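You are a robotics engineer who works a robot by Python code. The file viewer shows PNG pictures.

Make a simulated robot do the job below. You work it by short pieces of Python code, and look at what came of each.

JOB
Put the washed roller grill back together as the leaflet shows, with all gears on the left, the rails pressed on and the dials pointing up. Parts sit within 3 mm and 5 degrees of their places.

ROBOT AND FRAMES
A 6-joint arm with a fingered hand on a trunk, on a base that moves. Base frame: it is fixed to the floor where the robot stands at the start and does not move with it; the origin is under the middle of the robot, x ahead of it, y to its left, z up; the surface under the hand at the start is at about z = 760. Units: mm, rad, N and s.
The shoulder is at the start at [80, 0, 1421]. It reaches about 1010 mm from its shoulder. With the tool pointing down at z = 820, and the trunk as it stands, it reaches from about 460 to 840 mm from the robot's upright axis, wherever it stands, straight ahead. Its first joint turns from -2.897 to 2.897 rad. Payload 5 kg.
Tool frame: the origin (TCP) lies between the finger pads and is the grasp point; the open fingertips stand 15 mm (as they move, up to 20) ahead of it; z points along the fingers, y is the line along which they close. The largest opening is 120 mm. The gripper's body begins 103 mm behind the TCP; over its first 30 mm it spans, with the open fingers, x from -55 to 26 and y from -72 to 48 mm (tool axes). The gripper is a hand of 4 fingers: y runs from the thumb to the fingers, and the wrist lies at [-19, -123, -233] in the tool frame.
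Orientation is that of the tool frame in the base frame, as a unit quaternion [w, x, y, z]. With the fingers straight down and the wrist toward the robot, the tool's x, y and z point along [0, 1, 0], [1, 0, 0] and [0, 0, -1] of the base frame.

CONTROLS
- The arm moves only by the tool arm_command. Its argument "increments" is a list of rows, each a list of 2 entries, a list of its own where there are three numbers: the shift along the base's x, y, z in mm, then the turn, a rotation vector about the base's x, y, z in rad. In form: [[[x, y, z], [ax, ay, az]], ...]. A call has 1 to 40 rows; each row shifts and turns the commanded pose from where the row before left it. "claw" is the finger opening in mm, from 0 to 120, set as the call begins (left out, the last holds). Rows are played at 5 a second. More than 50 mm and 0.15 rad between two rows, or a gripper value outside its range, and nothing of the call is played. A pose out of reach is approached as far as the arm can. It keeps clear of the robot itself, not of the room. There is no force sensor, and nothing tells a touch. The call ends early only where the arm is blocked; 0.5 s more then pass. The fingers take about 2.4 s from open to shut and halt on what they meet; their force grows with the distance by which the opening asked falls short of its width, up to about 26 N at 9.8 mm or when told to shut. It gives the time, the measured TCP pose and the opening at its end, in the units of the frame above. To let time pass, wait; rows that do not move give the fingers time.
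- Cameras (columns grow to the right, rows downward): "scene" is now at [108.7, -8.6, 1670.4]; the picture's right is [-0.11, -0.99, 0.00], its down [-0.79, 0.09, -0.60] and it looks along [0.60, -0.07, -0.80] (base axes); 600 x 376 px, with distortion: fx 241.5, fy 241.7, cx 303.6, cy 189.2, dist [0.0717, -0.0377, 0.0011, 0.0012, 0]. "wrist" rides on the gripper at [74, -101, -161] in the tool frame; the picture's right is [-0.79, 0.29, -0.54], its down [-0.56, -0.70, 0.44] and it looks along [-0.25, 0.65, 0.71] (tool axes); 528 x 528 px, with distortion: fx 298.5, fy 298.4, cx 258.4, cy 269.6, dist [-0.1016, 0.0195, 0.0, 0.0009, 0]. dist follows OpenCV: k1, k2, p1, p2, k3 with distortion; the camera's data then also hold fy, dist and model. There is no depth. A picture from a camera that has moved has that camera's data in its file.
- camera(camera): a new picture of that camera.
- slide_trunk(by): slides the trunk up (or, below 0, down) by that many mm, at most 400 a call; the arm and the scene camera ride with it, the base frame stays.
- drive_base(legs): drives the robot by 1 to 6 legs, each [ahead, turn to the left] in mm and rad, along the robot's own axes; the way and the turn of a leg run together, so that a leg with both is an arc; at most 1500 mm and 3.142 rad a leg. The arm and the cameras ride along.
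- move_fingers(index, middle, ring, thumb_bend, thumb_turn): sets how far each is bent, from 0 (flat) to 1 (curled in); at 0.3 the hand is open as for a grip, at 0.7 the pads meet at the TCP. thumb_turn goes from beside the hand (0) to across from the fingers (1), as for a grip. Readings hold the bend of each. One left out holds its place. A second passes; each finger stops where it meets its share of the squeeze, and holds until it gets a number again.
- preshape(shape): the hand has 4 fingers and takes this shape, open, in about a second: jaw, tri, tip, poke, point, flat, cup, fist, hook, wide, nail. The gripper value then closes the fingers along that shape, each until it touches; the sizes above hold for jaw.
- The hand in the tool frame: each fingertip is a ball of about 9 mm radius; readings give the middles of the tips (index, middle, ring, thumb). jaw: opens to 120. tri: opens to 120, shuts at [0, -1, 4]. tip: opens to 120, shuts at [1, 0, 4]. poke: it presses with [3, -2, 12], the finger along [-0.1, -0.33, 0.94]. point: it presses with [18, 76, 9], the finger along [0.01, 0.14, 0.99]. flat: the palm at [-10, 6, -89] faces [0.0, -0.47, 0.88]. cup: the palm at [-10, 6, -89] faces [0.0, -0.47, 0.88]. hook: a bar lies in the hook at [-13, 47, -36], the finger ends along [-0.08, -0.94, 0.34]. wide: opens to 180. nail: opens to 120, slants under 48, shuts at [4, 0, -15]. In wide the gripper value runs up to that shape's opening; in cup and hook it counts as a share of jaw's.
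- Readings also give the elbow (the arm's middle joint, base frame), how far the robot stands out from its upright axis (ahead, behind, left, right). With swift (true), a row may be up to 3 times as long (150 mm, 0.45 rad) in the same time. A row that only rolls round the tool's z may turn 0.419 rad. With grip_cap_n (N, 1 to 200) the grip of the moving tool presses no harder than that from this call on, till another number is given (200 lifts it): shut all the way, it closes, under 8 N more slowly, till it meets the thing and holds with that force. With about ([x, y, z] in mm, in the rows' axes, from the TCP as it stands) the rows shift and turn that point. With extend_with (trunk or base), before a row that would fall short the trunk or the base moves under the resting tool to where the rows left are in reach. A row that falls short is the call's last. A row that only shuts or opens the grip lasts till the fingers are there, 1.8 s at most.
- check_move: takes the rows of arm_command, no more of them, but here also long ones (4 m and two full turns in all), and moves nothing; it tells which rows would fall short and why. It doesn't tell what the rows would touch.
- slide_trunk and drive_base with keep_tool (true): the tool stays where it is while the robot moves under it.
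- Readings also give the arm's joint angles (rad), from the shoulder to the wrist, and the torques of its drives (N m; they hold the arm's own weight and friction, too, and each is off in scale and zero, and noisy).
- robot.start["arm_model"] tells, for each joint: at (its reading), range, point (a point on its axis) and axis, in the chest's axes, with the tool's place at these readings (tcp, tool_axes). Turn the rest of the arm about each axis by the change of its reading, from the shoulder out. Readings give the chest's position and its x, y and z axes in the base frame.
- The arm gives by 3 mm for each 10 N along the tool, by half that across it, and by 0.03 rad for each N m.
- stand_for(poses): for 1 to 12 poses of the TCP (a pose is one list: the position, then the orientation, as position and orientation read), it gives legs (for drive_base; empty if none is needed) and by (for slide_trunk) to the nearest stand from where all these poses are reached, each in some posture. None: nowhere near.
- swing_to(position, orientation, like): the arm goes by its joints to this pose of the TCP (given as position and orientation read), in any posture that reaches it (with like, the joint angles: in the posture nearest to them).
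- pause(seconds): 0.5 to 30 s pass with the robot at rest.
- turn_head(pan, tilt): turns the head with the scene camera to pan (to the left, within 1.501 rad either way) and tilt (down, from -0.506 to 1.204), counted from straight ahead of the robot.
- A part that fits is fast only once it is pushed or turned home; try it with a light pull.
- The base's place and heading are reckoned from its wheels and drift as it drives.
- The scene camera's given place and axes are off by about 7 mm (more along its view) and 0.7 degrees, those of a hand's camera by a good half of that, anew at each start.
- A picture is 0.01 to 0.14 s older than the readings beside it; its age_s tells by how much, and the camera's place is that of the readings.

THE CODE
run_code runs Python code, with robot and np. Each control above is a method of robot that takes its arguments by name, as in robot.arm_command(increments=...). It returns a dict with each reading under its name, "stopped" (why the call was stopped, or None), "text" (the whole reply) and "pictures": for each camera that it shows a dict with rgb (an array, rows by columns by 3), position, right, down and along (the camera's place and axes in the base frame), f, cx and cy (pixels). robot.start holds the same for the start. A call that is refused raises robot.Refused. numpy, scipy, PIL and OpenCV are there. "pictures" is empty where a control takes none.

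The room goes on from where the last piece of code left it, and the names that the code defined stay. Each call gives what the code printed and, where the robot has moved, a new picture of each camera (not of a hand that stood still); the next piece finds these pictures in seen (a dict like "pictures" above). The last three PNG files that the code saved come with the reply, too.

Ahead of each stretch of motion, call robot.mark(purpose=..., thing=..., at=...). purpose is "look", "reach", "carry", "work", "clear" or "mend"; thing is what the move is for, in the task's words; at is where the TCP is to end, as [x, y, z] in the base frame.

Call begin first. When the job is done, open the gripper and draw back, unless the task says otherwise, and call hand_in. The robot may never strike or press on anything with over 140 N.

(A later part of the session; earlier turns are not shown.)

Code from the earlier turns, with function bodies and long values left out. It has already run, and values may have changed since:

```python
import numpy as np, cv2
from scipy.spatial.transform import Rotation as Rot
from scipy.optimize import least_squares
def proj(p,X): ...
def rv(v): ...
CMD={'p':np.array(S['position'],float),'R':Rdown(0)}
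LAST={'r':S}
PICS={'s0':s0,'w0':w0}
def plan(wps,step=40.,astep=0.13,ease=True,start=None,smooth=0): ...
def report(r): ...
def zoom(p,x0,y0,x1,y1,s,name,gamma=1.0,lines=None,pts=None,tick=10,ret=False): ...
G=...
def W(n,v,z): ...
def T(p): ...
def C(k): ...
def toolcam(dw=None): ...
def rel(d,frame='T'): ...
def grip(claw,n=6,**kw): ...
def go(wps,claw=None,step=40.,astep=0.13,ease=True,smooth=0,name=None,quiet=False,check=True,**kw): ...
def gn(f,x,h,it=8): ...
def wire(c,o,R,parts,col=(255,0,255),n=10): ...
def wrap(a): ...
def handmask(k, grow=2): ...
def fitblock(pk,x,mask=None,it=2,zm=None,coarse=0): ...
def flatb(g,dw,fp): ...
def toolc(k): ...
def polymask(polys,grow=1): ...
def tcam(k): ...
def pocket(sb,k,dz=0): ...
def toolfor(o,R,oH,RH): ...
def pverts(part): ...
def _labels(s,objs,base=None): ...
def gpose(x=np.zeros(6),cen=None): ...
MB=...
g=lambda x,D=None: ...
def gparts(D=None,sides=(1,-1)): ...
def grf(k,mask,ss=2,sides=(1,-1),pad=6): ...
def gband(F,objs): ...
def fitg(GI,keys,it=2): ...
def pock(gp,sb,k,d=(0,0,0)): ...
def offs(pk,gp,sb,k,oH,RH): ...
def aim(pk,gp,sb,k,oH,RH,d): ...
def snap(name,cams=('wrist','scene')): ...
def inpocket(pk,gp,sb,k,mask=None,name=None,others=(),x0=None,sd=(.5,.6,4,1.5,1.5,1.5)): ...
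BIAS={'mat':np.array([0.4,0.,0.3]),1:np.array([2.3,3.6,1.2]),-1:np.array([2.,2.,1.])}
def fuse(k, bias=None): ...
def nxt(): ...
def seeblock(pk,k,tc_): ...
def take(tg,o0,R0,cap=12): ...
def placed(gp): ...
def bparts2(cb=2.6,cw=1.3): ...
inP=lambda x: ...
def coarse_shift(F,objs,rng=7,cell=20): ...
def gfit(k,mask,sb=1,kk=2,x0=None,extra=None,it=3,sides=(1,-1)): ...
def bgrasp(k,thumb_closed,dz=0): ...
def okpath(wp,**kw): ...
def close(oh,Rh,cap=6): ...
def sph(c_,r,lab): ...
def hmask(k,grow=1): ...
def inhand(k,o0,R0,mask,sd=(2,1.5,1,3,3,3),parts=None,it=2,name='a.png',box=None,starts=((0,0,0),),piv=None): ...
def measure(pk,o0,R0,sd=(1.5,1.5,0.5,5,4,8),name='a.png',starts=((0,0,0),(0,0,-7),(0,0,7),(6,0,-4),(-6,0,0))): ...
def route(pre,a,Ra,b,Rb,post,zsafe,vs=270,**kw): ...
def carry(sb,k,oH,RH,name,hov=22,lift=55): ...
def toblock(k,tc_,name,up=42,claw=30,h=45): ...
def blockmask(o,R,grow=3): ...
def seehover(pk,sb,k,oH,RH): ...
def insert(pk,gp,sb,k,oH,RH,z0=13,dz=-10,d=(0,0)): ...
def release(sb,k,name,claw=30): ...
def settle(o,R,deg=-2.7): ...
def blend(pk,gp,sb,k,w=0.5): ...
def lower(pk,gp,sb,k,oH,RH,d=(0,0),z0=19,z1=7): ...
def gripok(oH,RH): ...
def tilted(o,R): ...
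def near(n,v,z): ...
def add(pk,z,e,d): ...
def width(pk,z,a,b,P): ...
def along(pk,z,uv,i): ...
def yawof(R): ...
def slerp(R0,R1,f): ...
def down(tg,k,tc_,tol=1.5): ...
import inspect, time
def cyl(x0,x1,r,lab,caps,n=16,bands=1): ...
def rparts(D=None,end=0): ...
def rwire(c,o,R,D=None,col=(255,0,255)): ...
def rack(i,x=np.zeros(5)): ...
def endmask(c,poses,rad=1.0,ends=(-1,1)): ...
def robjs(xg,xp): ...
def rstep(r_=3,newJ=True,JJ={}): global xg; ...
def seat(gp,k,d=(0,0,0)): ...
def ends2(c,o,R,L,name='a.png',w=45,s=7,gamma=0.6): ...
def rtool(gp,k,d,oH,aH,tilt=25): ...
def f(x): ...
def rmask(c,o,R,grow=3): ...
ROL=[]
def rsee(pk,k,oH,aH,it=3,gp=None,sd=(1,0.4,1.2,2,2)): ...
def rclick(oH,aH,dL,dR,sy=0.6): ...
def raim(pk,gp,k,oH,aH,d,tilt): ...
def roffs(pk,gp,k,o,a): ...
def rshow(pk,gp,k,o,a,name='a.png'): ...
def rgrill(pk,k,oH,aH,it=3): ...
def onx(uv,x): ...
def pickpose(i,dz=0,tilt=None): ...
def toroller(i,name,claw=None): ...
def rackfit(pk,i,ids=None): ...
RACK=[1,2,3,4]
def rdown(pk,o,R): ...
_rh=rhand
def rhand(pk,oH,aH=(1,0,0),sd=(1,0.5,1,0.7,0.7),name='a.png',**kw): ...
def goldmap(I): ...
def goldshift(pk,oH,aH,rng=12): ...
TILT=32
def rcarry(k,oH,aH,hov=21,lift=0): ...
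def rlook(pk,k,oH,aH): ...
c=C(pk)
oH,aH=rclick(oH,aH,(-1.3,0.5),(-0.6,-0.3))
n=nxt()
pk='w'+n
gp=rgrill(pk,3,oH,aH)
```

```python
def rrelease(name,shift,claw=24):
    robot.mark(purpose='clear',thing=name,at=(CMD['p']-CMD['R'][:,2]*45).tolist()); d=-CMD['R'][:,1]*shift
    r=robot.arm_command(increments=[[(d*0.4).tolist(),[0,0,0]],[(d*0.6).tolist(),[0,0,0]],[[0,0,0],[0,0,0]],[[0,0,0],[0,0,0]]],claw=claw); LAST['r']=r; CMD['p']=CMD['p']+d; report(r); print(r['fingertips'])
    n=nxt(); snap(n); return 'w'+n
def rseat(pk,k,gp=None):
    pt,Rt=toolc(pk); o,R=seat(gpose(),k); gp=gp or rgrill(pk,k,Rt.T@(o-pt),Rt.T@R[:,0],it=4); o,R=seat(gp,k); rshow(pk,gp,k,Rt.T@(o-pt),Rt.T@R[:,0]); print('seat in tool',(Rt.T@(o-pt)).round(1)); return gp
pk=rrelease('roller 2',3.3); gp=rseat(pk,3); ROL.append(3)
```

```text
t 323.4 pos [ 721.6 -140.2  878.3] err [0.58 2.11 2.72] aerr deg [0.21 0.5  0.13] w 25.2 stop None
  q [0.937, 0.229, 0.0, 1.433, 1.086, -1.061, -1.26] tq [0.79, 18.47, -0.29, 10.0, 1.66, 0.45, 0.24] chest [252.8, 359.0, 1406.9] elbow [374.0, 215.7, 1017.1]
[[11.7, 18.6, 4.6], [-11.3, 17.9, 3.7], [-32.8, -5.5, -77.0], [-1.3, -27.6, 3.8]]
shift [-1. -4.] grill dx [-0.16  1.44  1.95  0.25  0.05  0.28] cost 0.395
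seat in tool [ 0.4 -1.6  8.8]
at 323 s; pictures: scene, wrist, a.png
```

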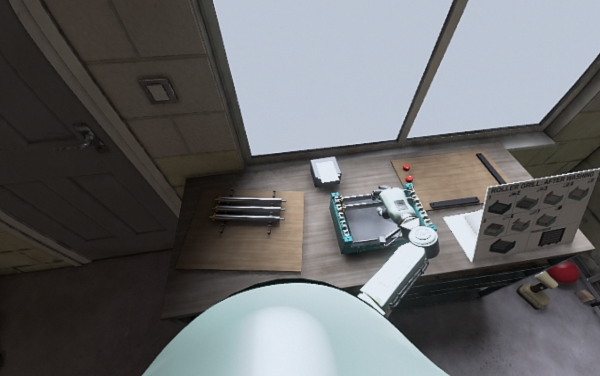

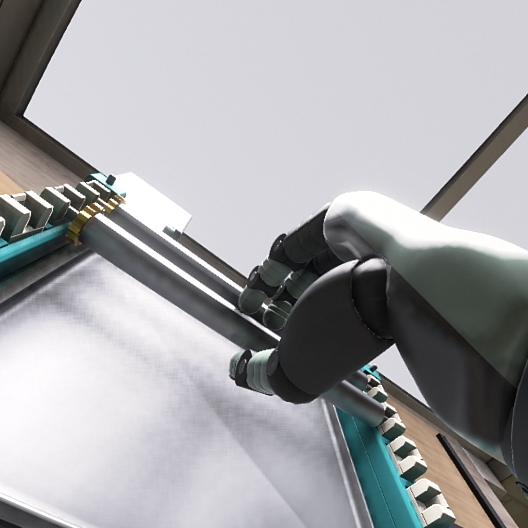

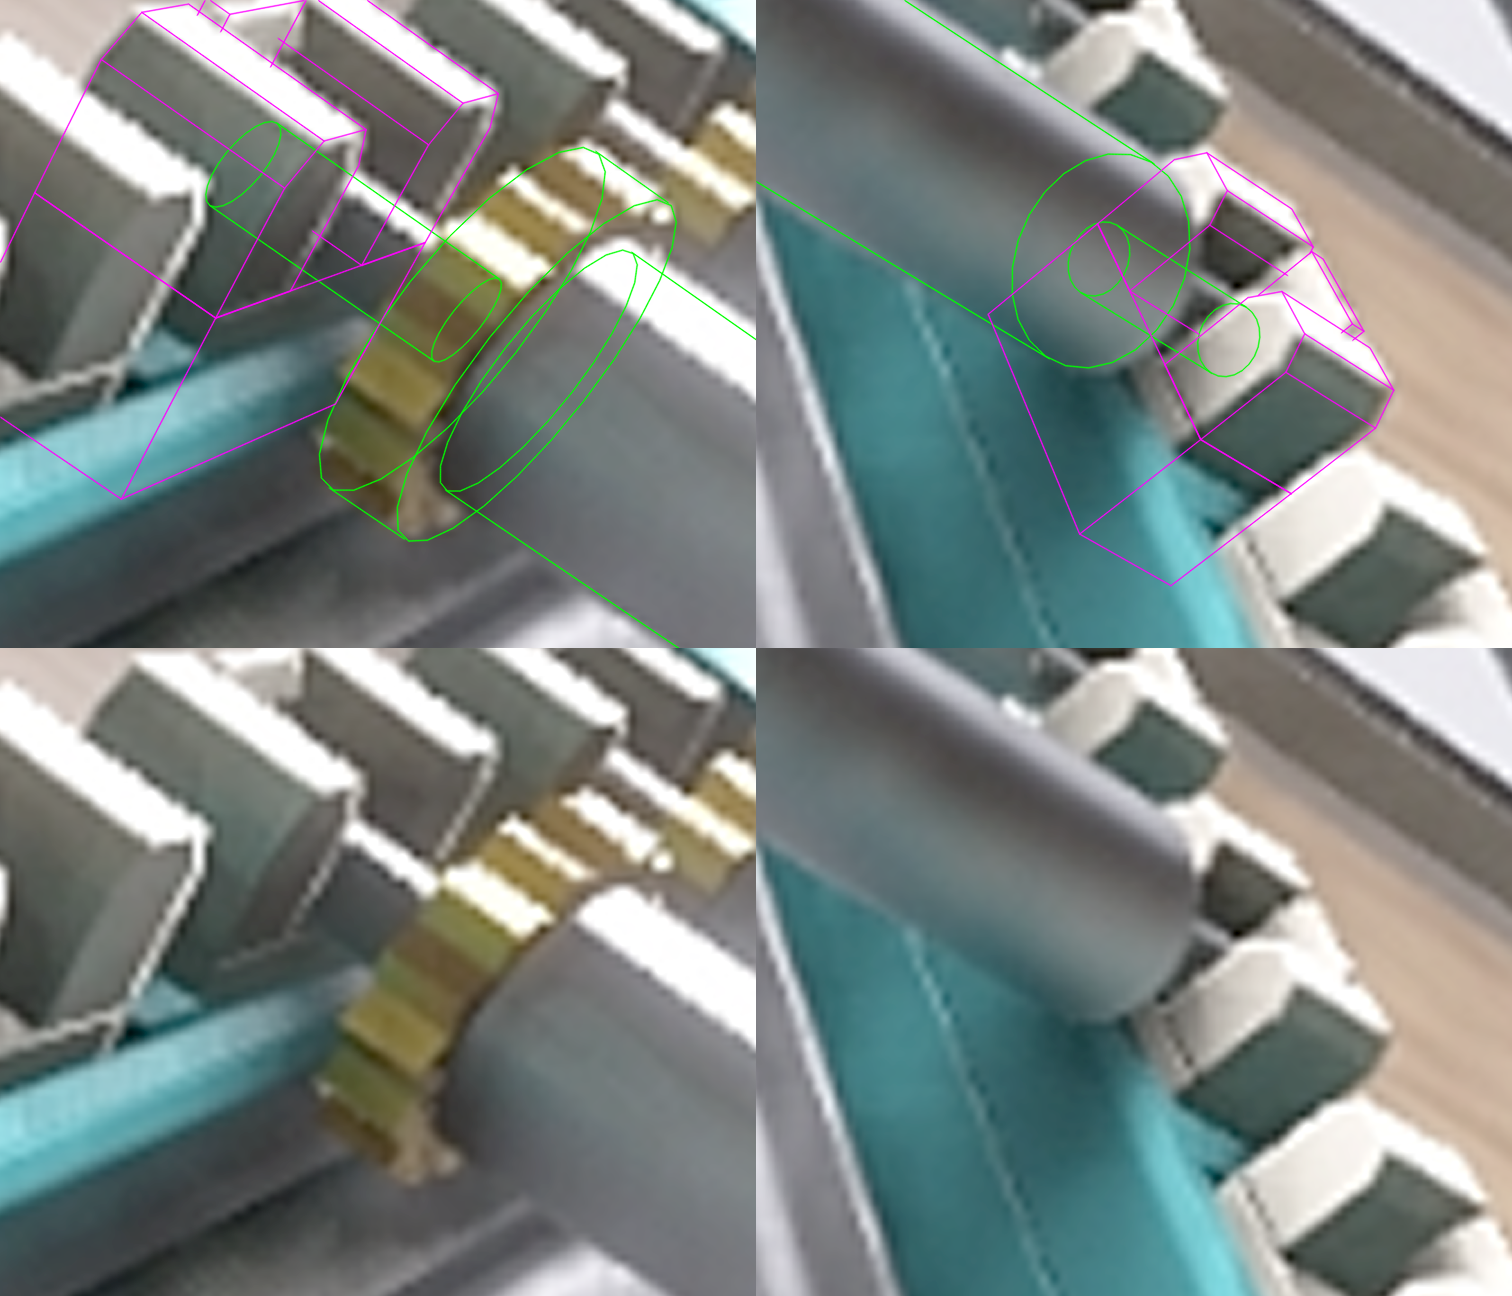

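```python
BIAS['k']=np.array([-1.7,4.1,3.3]); OHR=np.array([0,0.,3.8])
def toroller(i,name,claw=None):
    p,R=pickpose(i); R0=CMD['R']; up=-R0[:,2]; a=CMD['p']+up*30+[0,0,18]; A,B=T(a),T(p)
    wp=[(CMD['p']+up*18,R0),(a,R0)]; robot.mark(purpose='reach',thing=name,at=p.tolist())
    for f,z in((0.15,938),(0.5,935),(0.85,890)):
        q=A+(B-A)*f; q[2]=z; wp.append((W(*q),slerp(R0,R,min(1,f/0.9))))
    wp+=[(p+[0,0,58],R),(p+[0,0,36],R)]
    assert okpath(wp,step=42,astep=0.13,smooth=1); n=nxt(); go(wp,claw=claw,step=42,smooth=1,name=n); print(LAST['r']['fingertips']); return 'w'+n
pk=toroller(3,'roller 3'); o,R=rackfit(pk,3)
```

```text
t 327.1 pos [986.3 307.6 825.7] err [-0.9   5.71  1.57] aerr deg [ 0.19  0.26 -0.07] w 25.2 stop None
  q [-0.255, 0.483, 0.0, 1.222, -0.209, -1.232, 0.435] tq [0.17, 24.71, -0.49, 9.84, -0.44, 0.99, 0.15] chest [252.8, 359.2, 1406.9] elbow [554.9, 334.2, 1062.7]
[[11.3, 21.0, 5.5], [-12.2, 20.8, 4.1], [-33.6, -7.9, -65.7], [-0.8, -22.1, 2.9]]
rack dx [ 0.15  2.06 -1.62  0.08] roller in tool [-0.9  4.1 39. ] axis [ 1.   -0.01  0.  ] bias [-0.9  4.6  2.7]
at 327 s; pictures: scene, wrist, a.png
```

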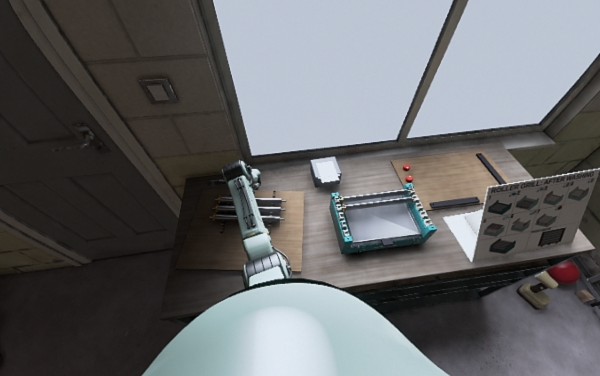

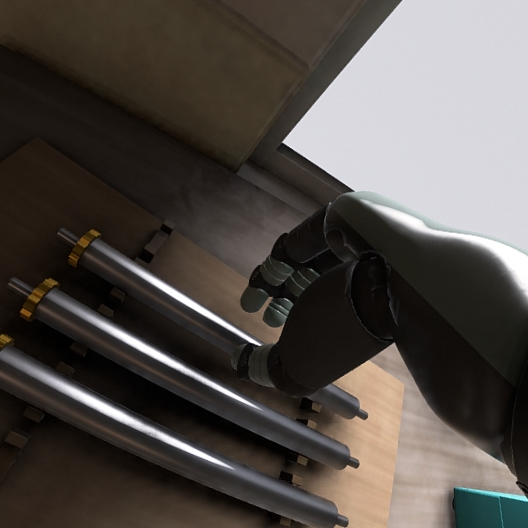

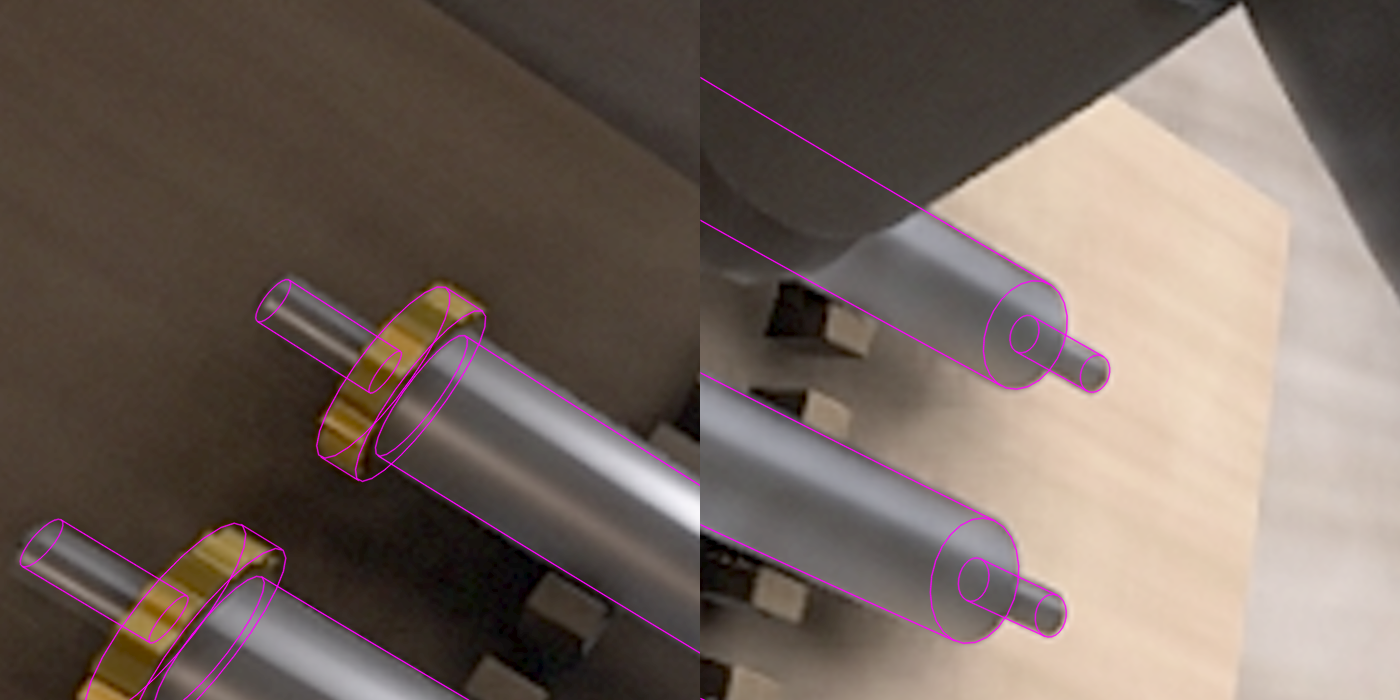

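```python
OHR=np.array([0,-2.0,3.6])
def rdown(pk,o,R,claw=28):
    pt,Rt=toolc(pk); Q=rv(np.cross(Rt[:,0],R[:,0])*0.7); p=PICS[pk]['cmd'][0]+(o-Q@Rt@OHR-pt); R1=Q@PICS[pk]['cmd'][1]; n=nxt(); go([(p+[0,0,24],R1),(p,R1)],claw=claw,step=11,name=n); print(LAST['r']['fingertips']); return 'w'+n
pk=rdown(pk,o,R); o,R=rackfit(pk,3); pt,Rt=toolc(pk); oT=Rt.T@(o-pt)
```

```text
t 328.4 pos [987.9 304.1 788.1] err [-0.31  3.52 -0.13] aerr deg [ 0.37  0.29 -0.29] w 28.1 stop None
  q [-0.25, 0.492, 0.0, 1.101, -0.216, -1.122, 0.454] tq [0.87, 23.71, -0.25, 9.81, -0.47, 0.96, 0.19] chest [253.0, 359.2, 1406.9] elbow [556.4, 332.3, 1065.5]
[[10.8, 22.8, 4.9], [-11.7, 22.8, 4.6], [-33.6, -7.9, -65.7], [0.2, -23.8, 3.1]]
rack dx [-0.14 -0.73 -0.98  0.05] roller in tool [ 1.6 -2.1  2.4] axis [ 1. -0.  0.] bias [-1.7  3.2  1.5]
at 328 s; pictures: scene, wrist, a.png
```

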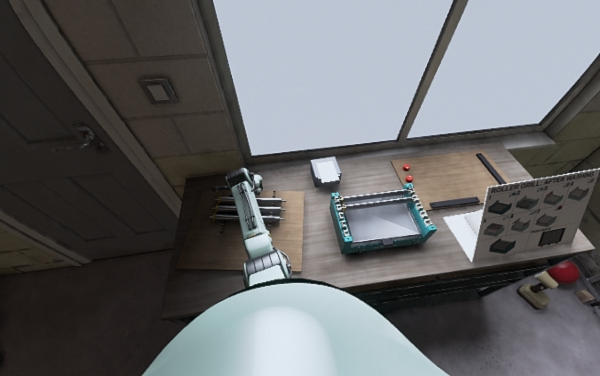

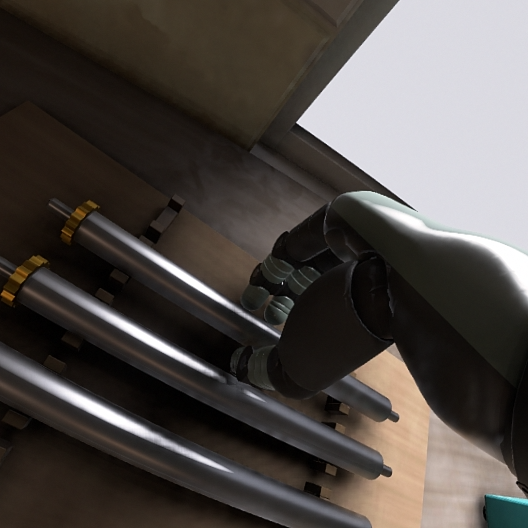

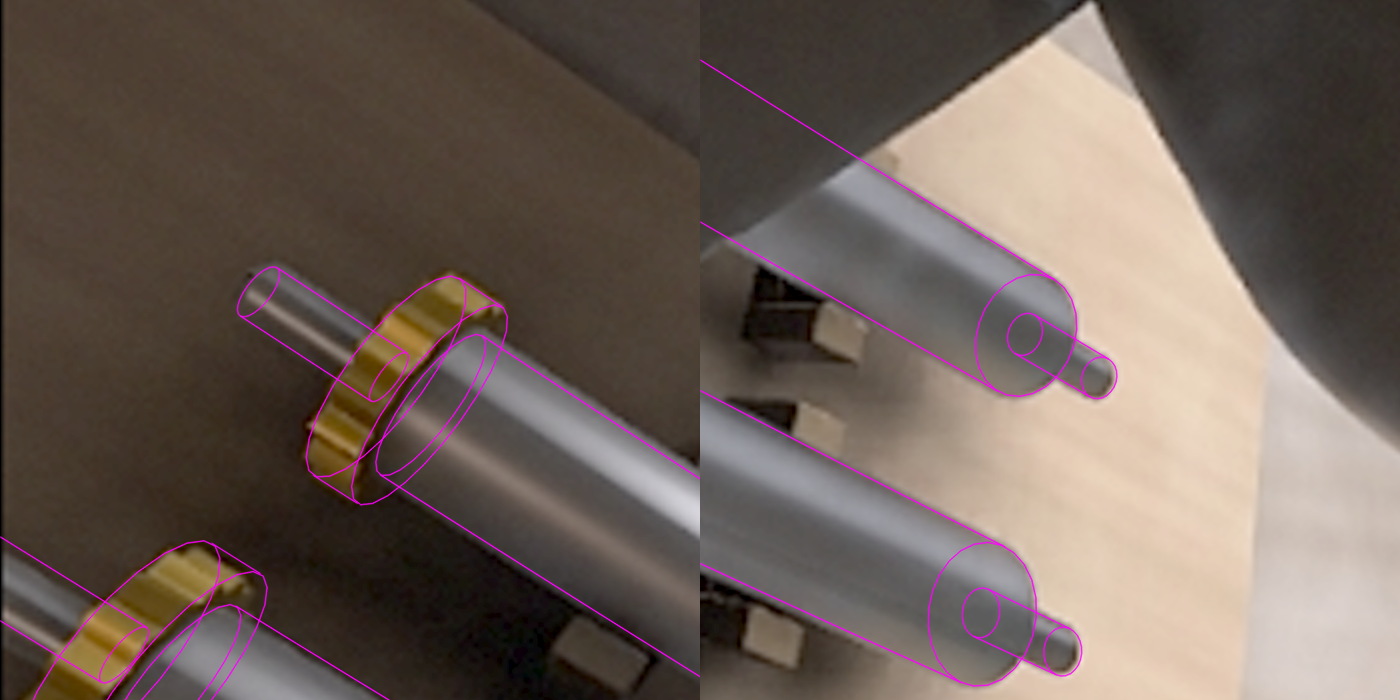

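```python
BIAS['r']=np.array([-0.8,1.0,0.]); grip(0,1,grip_cap_n=18); assert 10<LAST['r']['width']<22
oH=np.array([1.4,-2.3,2.5]); aH=np.array([1.,0,0]); RACK.remove(3)
robot.mark(purpose='carry',thing='roller 3',at=seat(gpose(),2)[0].tolist())
pk=rcarry(2,oH,aH,hov=24,lift=30); gp=rgrill(pk,2,oH,aH,it=4); roffs(pk,gp,2,oH,aH); rshow(pk,gp,2,oH,aH)
```

```text
t 329.7 pos [987.6 304.1 788.2] err [-0.61  3.52 -0.03] aerr deg [ 0.37  0.29 -0.29] w 14.4 stop None
  q [-0.25, 0.49, 0.0, 1.103, -0.216, -1.124, 0.456] tq [0.42, 23.97, -0.25, 10.03, -0.47, 1.06, 0.23] chest [252.9, 359.2, 1406.9] elbow [556.4, 332.3, 1065.5]
  tips [[11.5, 13.1, 5.0], [-11.0, 14.1, 5.4], [-32.6, -8.0, -66.3], [-0.2, -21.5, 3.2]] bend [0.66, 0.67, 0.96, 0.63, 1.0]
t 334.4 pos [ 685.9 -132.9  896.3] err [-2.43  2.84  1.1 ] aerr deg [ 0.08  0.49 -0.01] w 13.7 stop None
  q [1.004, 0.185, 0.0, 1.548, 1.07, -1.148, -1.196] tq [0.71, 17.33, -0.37, 10.5, 1.98, 0.78, 0.32] chest [253.0, 358.9, 1406.9] elbow [363.2, 228.8, 1015.5]
[[11.2, 12.9, 3.2], [-12.4, 12.9, 4.6], [-32.2, -4.5, -77.7], [0.0, -21.0, 3.2]]
shift [ 0. -6.] grill dx [0.75 2.05 2.57 0.36 0.53 0.36] cost 0.318
ends - seat  L [-3.18 -1.31 23.27] R [-4.73 -1.3  25.35] bias [-4.7  0.5  0.3]
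at 334 s; pictures: scene, wrist, a.png
```

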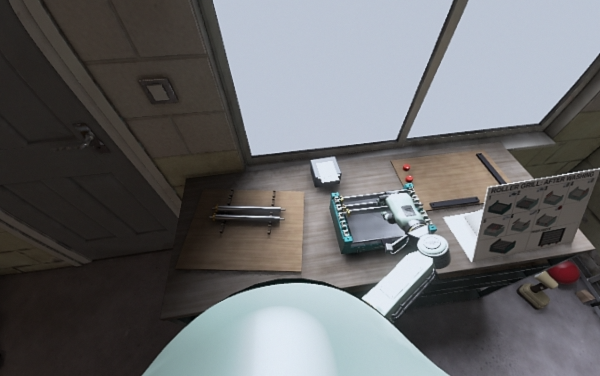

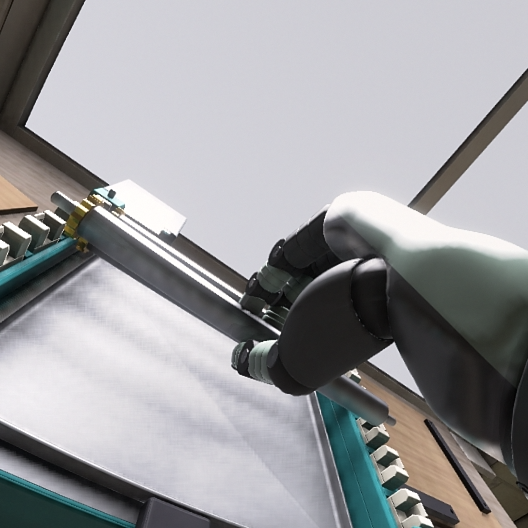

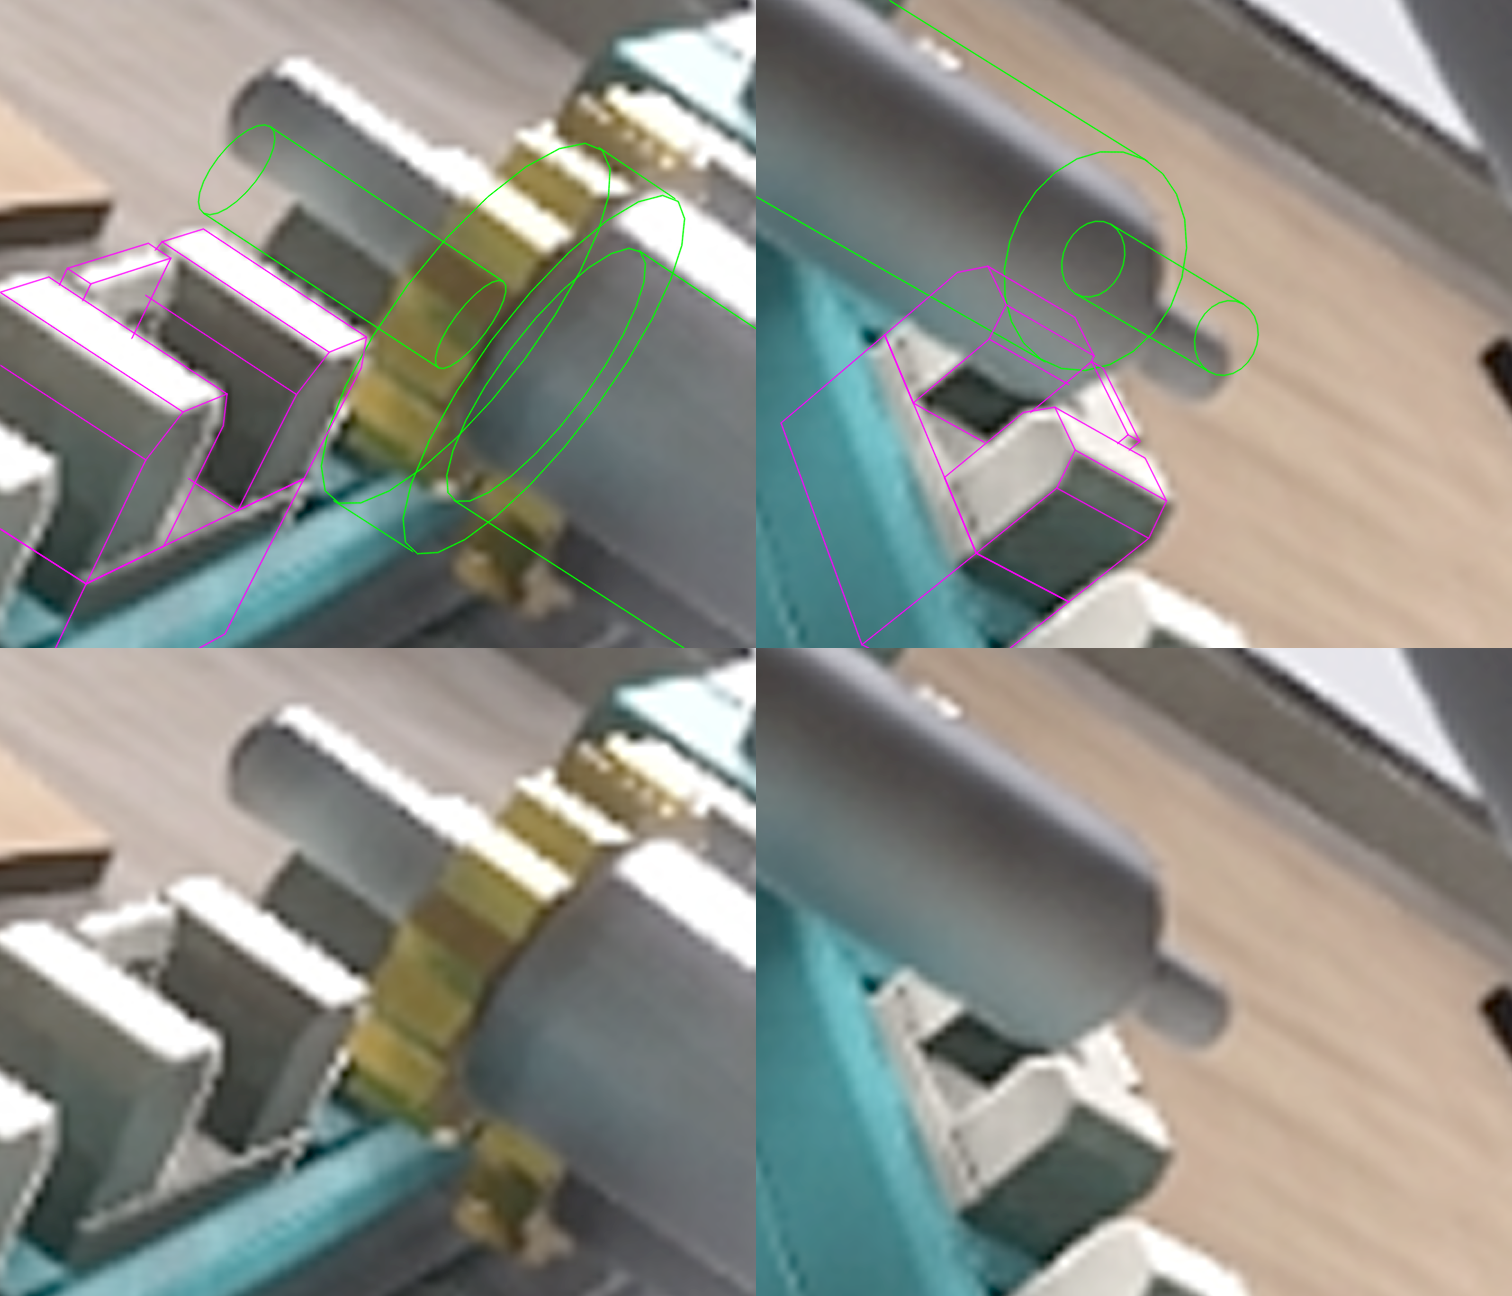

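```python
def rclick(oH,aH,dL,dR,s=(0.4,0.4,0.6)):
    # dL, dR: pixel shifts of the two stub ends against the drawn model
    tc=toolcam(); pts=lambda o,a:proj(tc,[o+a*152.75,o-a*152.75]); u=pts(oH,aH)+np.array([dL,dR])
    un=lambda x:(oH+x[:3],(aH+[0,x[3]/150,x[4]/150])/np.linalg.norm(aH+[0,x[3]/150,x[4]/150]))
    x=least_squares(lambda x:np.r_[(pts(*un(x))-u).ravel()/0.5,x[:3]/s,x[3]/6,x[4]/5],np.zeros(5)).x; o,a=un(x); print('click',o.round(2),(o+a*152.5).round(1),(o-a*152.5).round(1),'res',(pts(o,a)-u).round(1).ravel()); return o,a
o1,a1=rclick(oH,aH,(29/9,-57/9),(-29/9,27/9)); roffs(pk,gp,2,o1,a1)
o2,a2=_rh(pk,o1,a1,sd=(0.3,0.3,0.4,0.4,0.4),rng=0,name=None); roffs(pk,gp,2,o2,a2); rshow(pk,gp,2,o1,a1)
```

```text
click [ 1.46 -2.2   2.25] [153.9   0.3  -1.2] [-151.    -4.7    5.7] res [ 0.   0.1 -0.1  0.1]
ends - seat  L [-2.98 -1.28 27.74] R [-5.04 -1.21 21.42] bias [-4.7  0.5  0.3]
coarse [np.float64(0.0), np.float64(0.0)] in hand [ 1.15 -2.52  1.16] ends L [153.6  -0.1  -3.6] R [-151.3   -4.9    5.9] cost 1.2
ends - seat  L [-4.58 -1.61 29.54] R [-5.14 -1.49 21.13] bias [-4.7  0.5  0.3]
at 334 s; pictures: a.png
```

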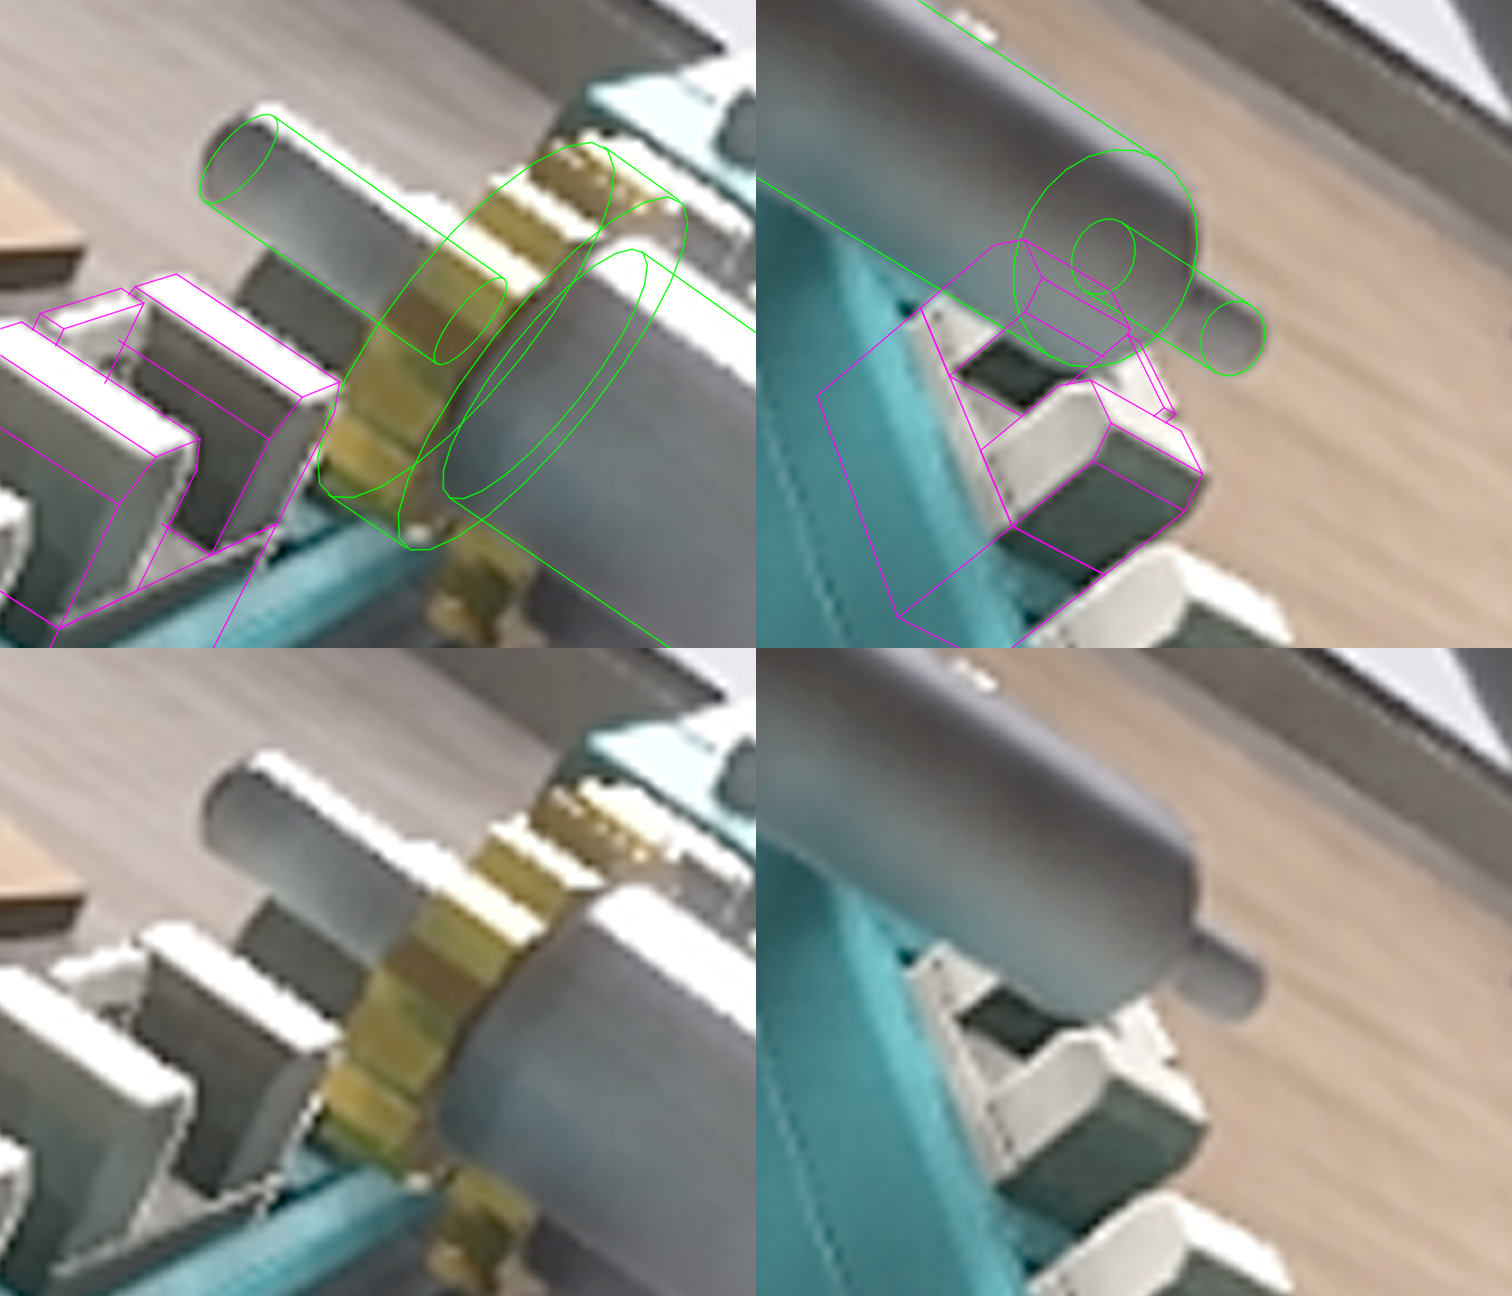

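```python
oH,aH=o1,a1
def rin(pk,gp,k,oH,aH,da=0,db=-0.5,z0=17,z1=3.5):
    n=nxt(); go([raim(pk,gp,k,oH,aH,(da,db,z0),TILT),raim(pk,gp,k,oH,aH,(da,db,z1),TILT)],step=5,astep=0.012,name=n); pk='w'+n; print(LAST['r']['fingertips'])
    gp=rgrill(pk,k,oH,aH,it=5); roffs(pk,gp,k,oH,aH); rshow(pk,gp,k,oH,aH); return pk,gp
pk,gp=rin(pk,gp,2,oH,aH,da=-0.5)
```

```text
t 336.0 pos [ 690.4 -131.5  875.7] err [-1.38  4.1   1.58] aerr deg [ 0.52  0.4  -0.2 ] w 13.7 stop None
  q [0.99, 0.182, 0.0, 1.496, 1.084, -1.105, -1.257] tq [0.3, 17.98, -0.35, 10.4, 1.93, 0.7, 0.35] chest [252.9, 358.9, 1406.9] elbow [364.7, 230.7, 1013.0]
[[11.2, 12.9, 3.2], [-12.4, 12.9, 4.6], [-32.2, -4.5, -77.7], [0.0, -21.0, 3.2]]
shift [ 2. -4.] grill dx [-0.18  0.6   2.33  0.36  0.57  0.35] cost 0.431
ends - seat  L [2.98 2.22 3.69] R [1.19 2.23 1.86] bias [-1.6  2.5 -0.4]
at 336 s; pictures: scene, wrist, a.png
```

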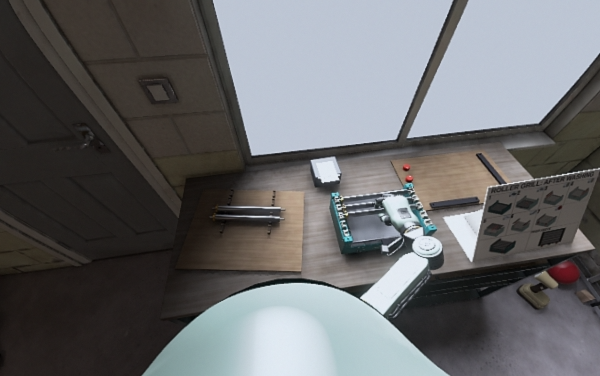

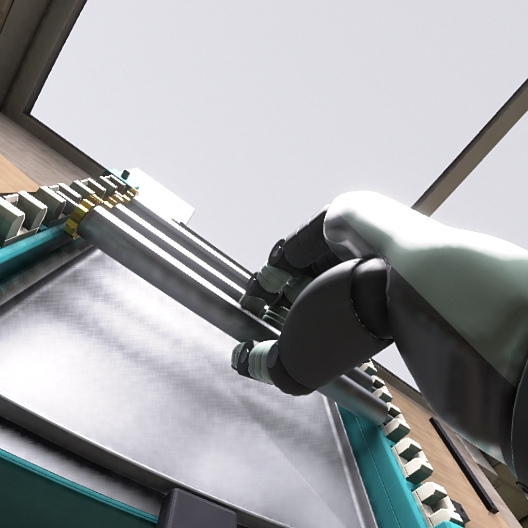

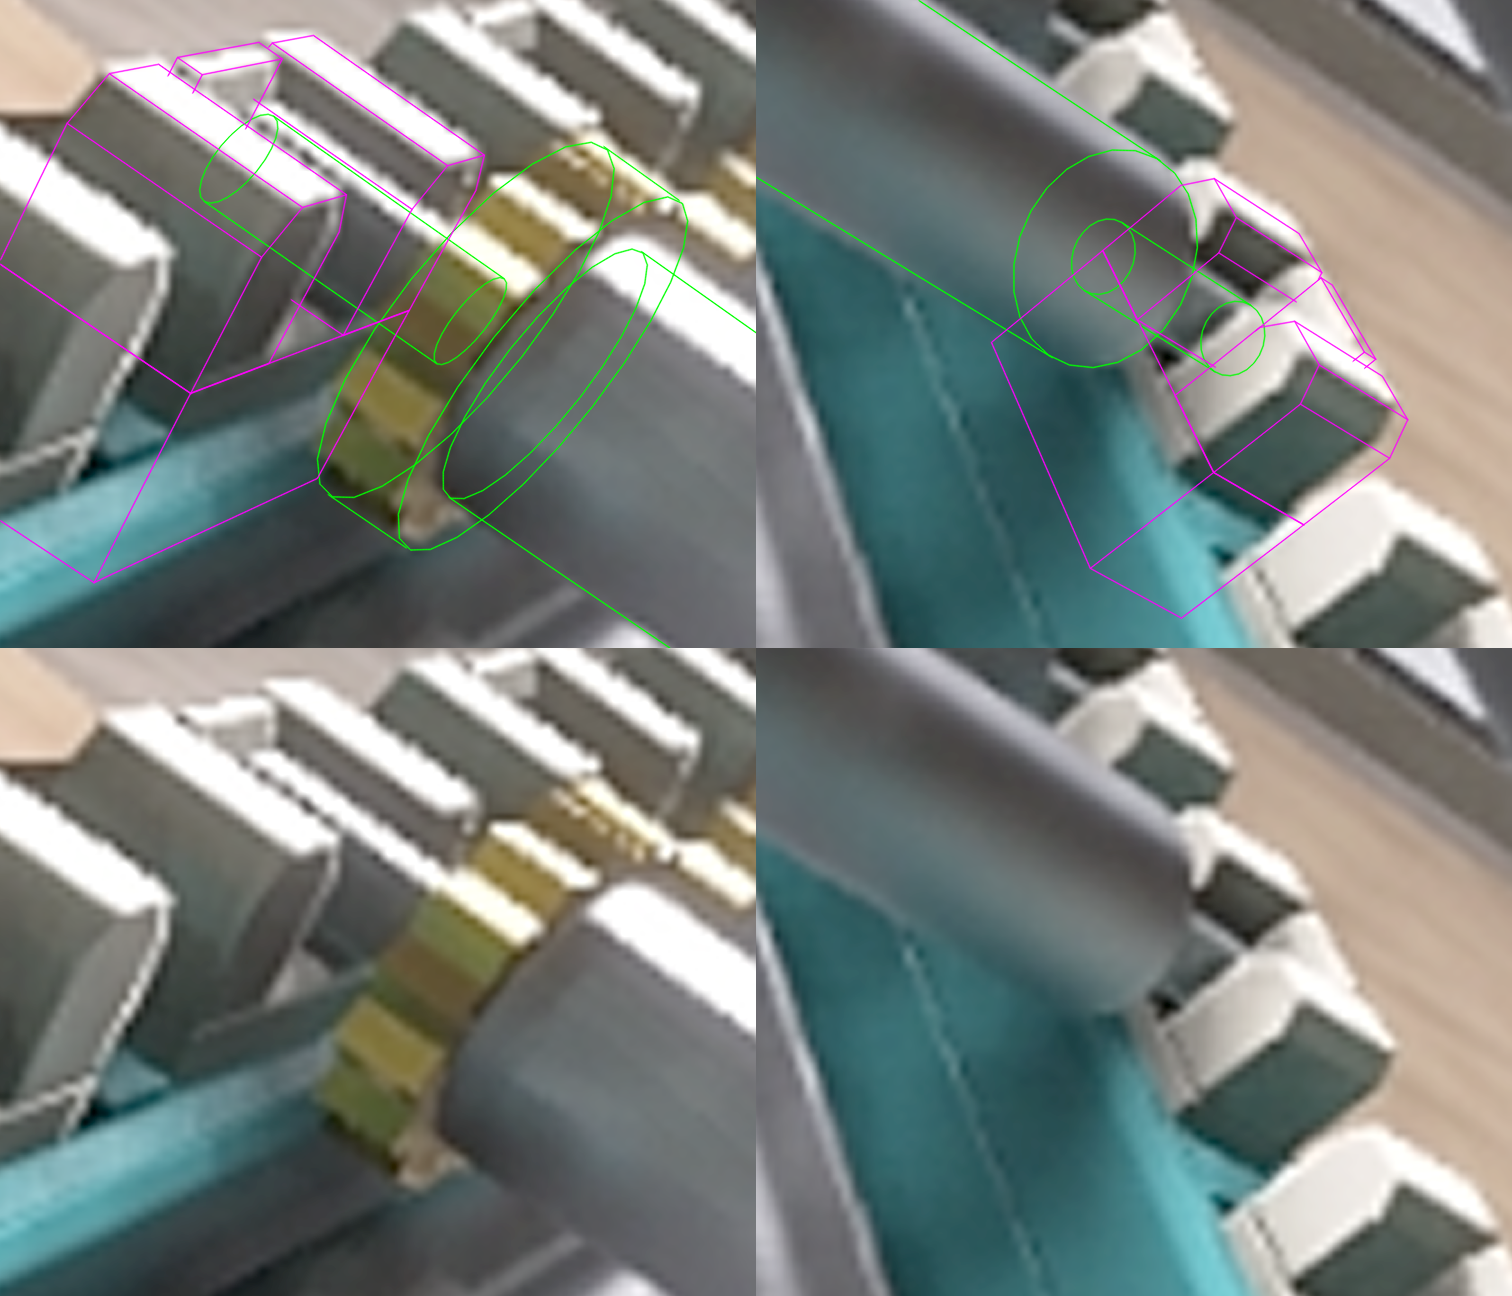

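```python
def gfit2(k,mask,cen,x0,extra=placed,rounds=3,it=3,sides=(1,-1)):
    P=gparts(sides=sides); sx=np.array([3,3,2,.25,.25,.3]); hx=np.array([.4,.4,.4,.12,.12,.12]); x=np.array(x0,float)
    g=lambda x:[(*gpose(x,cen),P,0)]+(extra(gpose(x,cen)) if extra else []); F=grf(k,mask,sides=sides); f=lambda x:np.r_[F.res(g(x))*0.3,x/sx]
    for _ in range(rounds):
        gband(F,g(x)); x,cs=gn(f,x,hx,2)
    print('grill dx',x.round(2),'cost',round(cs/F.sel.sum(),3)); return gpose(x,cen)
def gx_of(gp,cen):
    o0,R0=gpose(); dR=gp[1]@R0.T; return np.r_[R0.T@(gp[0]-cen-dR@(o0-cen)),np.degrees(R0.T@Rot.from_matrix(dR).as_rotvec())]
def rgmask(pk,oH,aH):
    c=C(pk); pt,Rt=toolc(pk); M=MB&handmask(pk,2)&rmask(c,pt+Rt@oH,Rt@rv(np.cross([1,0,0],aH)),4)
    for j in ROL: M&=rmask(c,*seat(gpose(),j),4)
    return M
cen=seat(gpose(),2)[0]; t0=time.time(); gp=gfit2(pk,rgmask(pk,oH,aH),cen,gx_of(gp,cen)+[0.7,1,0,0,0,0]); print(time.time()-t0); roffs(pk,gp,2,oH,aH)
def rrelease(name,shift,db=0,claw=24):
    robot.mark(purpose='clear',thing=name,at=(CMD['p']-CMD['R'][:,2]*45).tolist()); d=-CMD['R'][:,1]*shift; e=gpose()[1][:,1]*db
    r=robot.arm_command(increments=[[(d*0.4+e).tolist(),[0,0,0]],[(d*0.6).tolist(),[0,0,0]],[[0,0,0],[0,0,0]],[[0,0,0],[0,0,0]]],claw=claw); LAST['r']=r; CMD['p']=CMD['p']+d+e; report(r); print(r['fingertips'])
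    n=nxt(); snap(n); return 'w'+n
rshow(pk,gp,2,oH,aH)
```

```text
grill dx [2.68 1.55 0.8  0.1  0.02 0.02] cost 0.305
125.77331233024597
ends - seat  L [0.26 1.23 4.95] R [0.15 1.25 1.71] bias [-3.7  2.   0.2]
at 336 s; pictures: a.png
```

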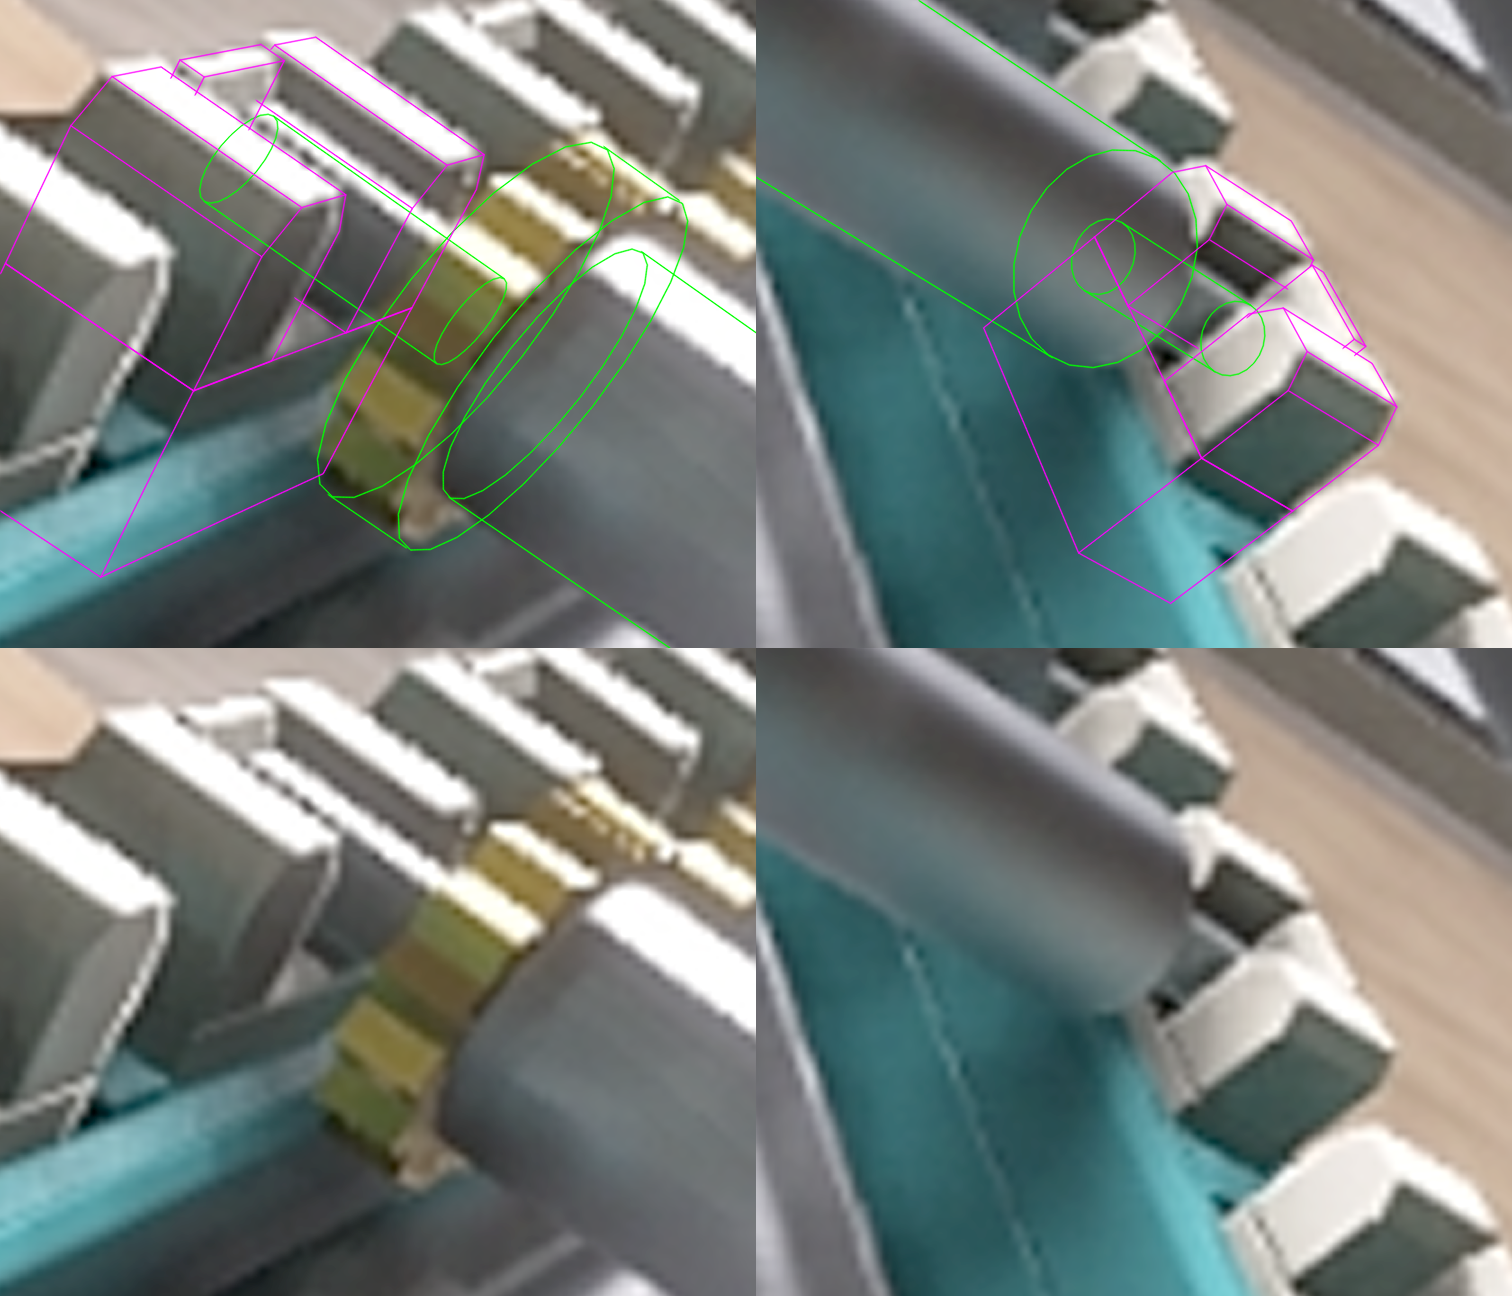

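```python
gp0=gp; pk0=pk
pk=rrelease('roller 3',2.0,db=-1.2)
def carrygp(gp0,pk0,pk):
    # grill pose as picture pk should see it if the tool moved as commanded
    p0,R0=toolc(pk0); p1,R1=toolc(pk); c0,Q0=PICS[pk0]['cmd']; c1,Q1=PICS[pk]['cmd']; pe,Re=p0+(c1-c0),Q1@Q0.T@R0; D=R1@Re.T; return p1+D@(gp0[0]-pe),D@gp0[1]
gp=carrygp(gp0,pk0,pk); ROL.append(2); pt,Rt=toolc(pk); o,R=seat(gp,2)
gp=gfit2(pk,rgmask(pk,Rt.T@(o-pt),Rt.T@R[:,0]),cen,gx_of(gp,cen),rounds=1); rseat(pk,2,gp)
```

```text
t 337.3 pos [ 688.3 -133.3  873.7] err [-1.54  3.09  0.64] aerr deg [ 0.38  0.39 -0.33] w 24.3 stop None
  q [0.995, 0.182, 0.0, 1.491, 1.087, -1.108, -1.262] tq [1.12, 16.13, -0.31, 9.28, 1.75, 0.47, 0.3] chest [252.8, 359.1, 1407.0] elbow [361.8, 231.0, 1012.7]
[[11.4, 18.1, 4.2], [-11.6, 17.0, 4.9], [-32.2, -4.5, -77.7], [0.2, -25.9, 2.9]]
grill dx [2.31 2.64 0.95 0.11 0.   0.  ] cost 0.293
seat in tool [ 2.  -2.   5.4]
at 337 s; pictures: scene, wrist, a.png
```

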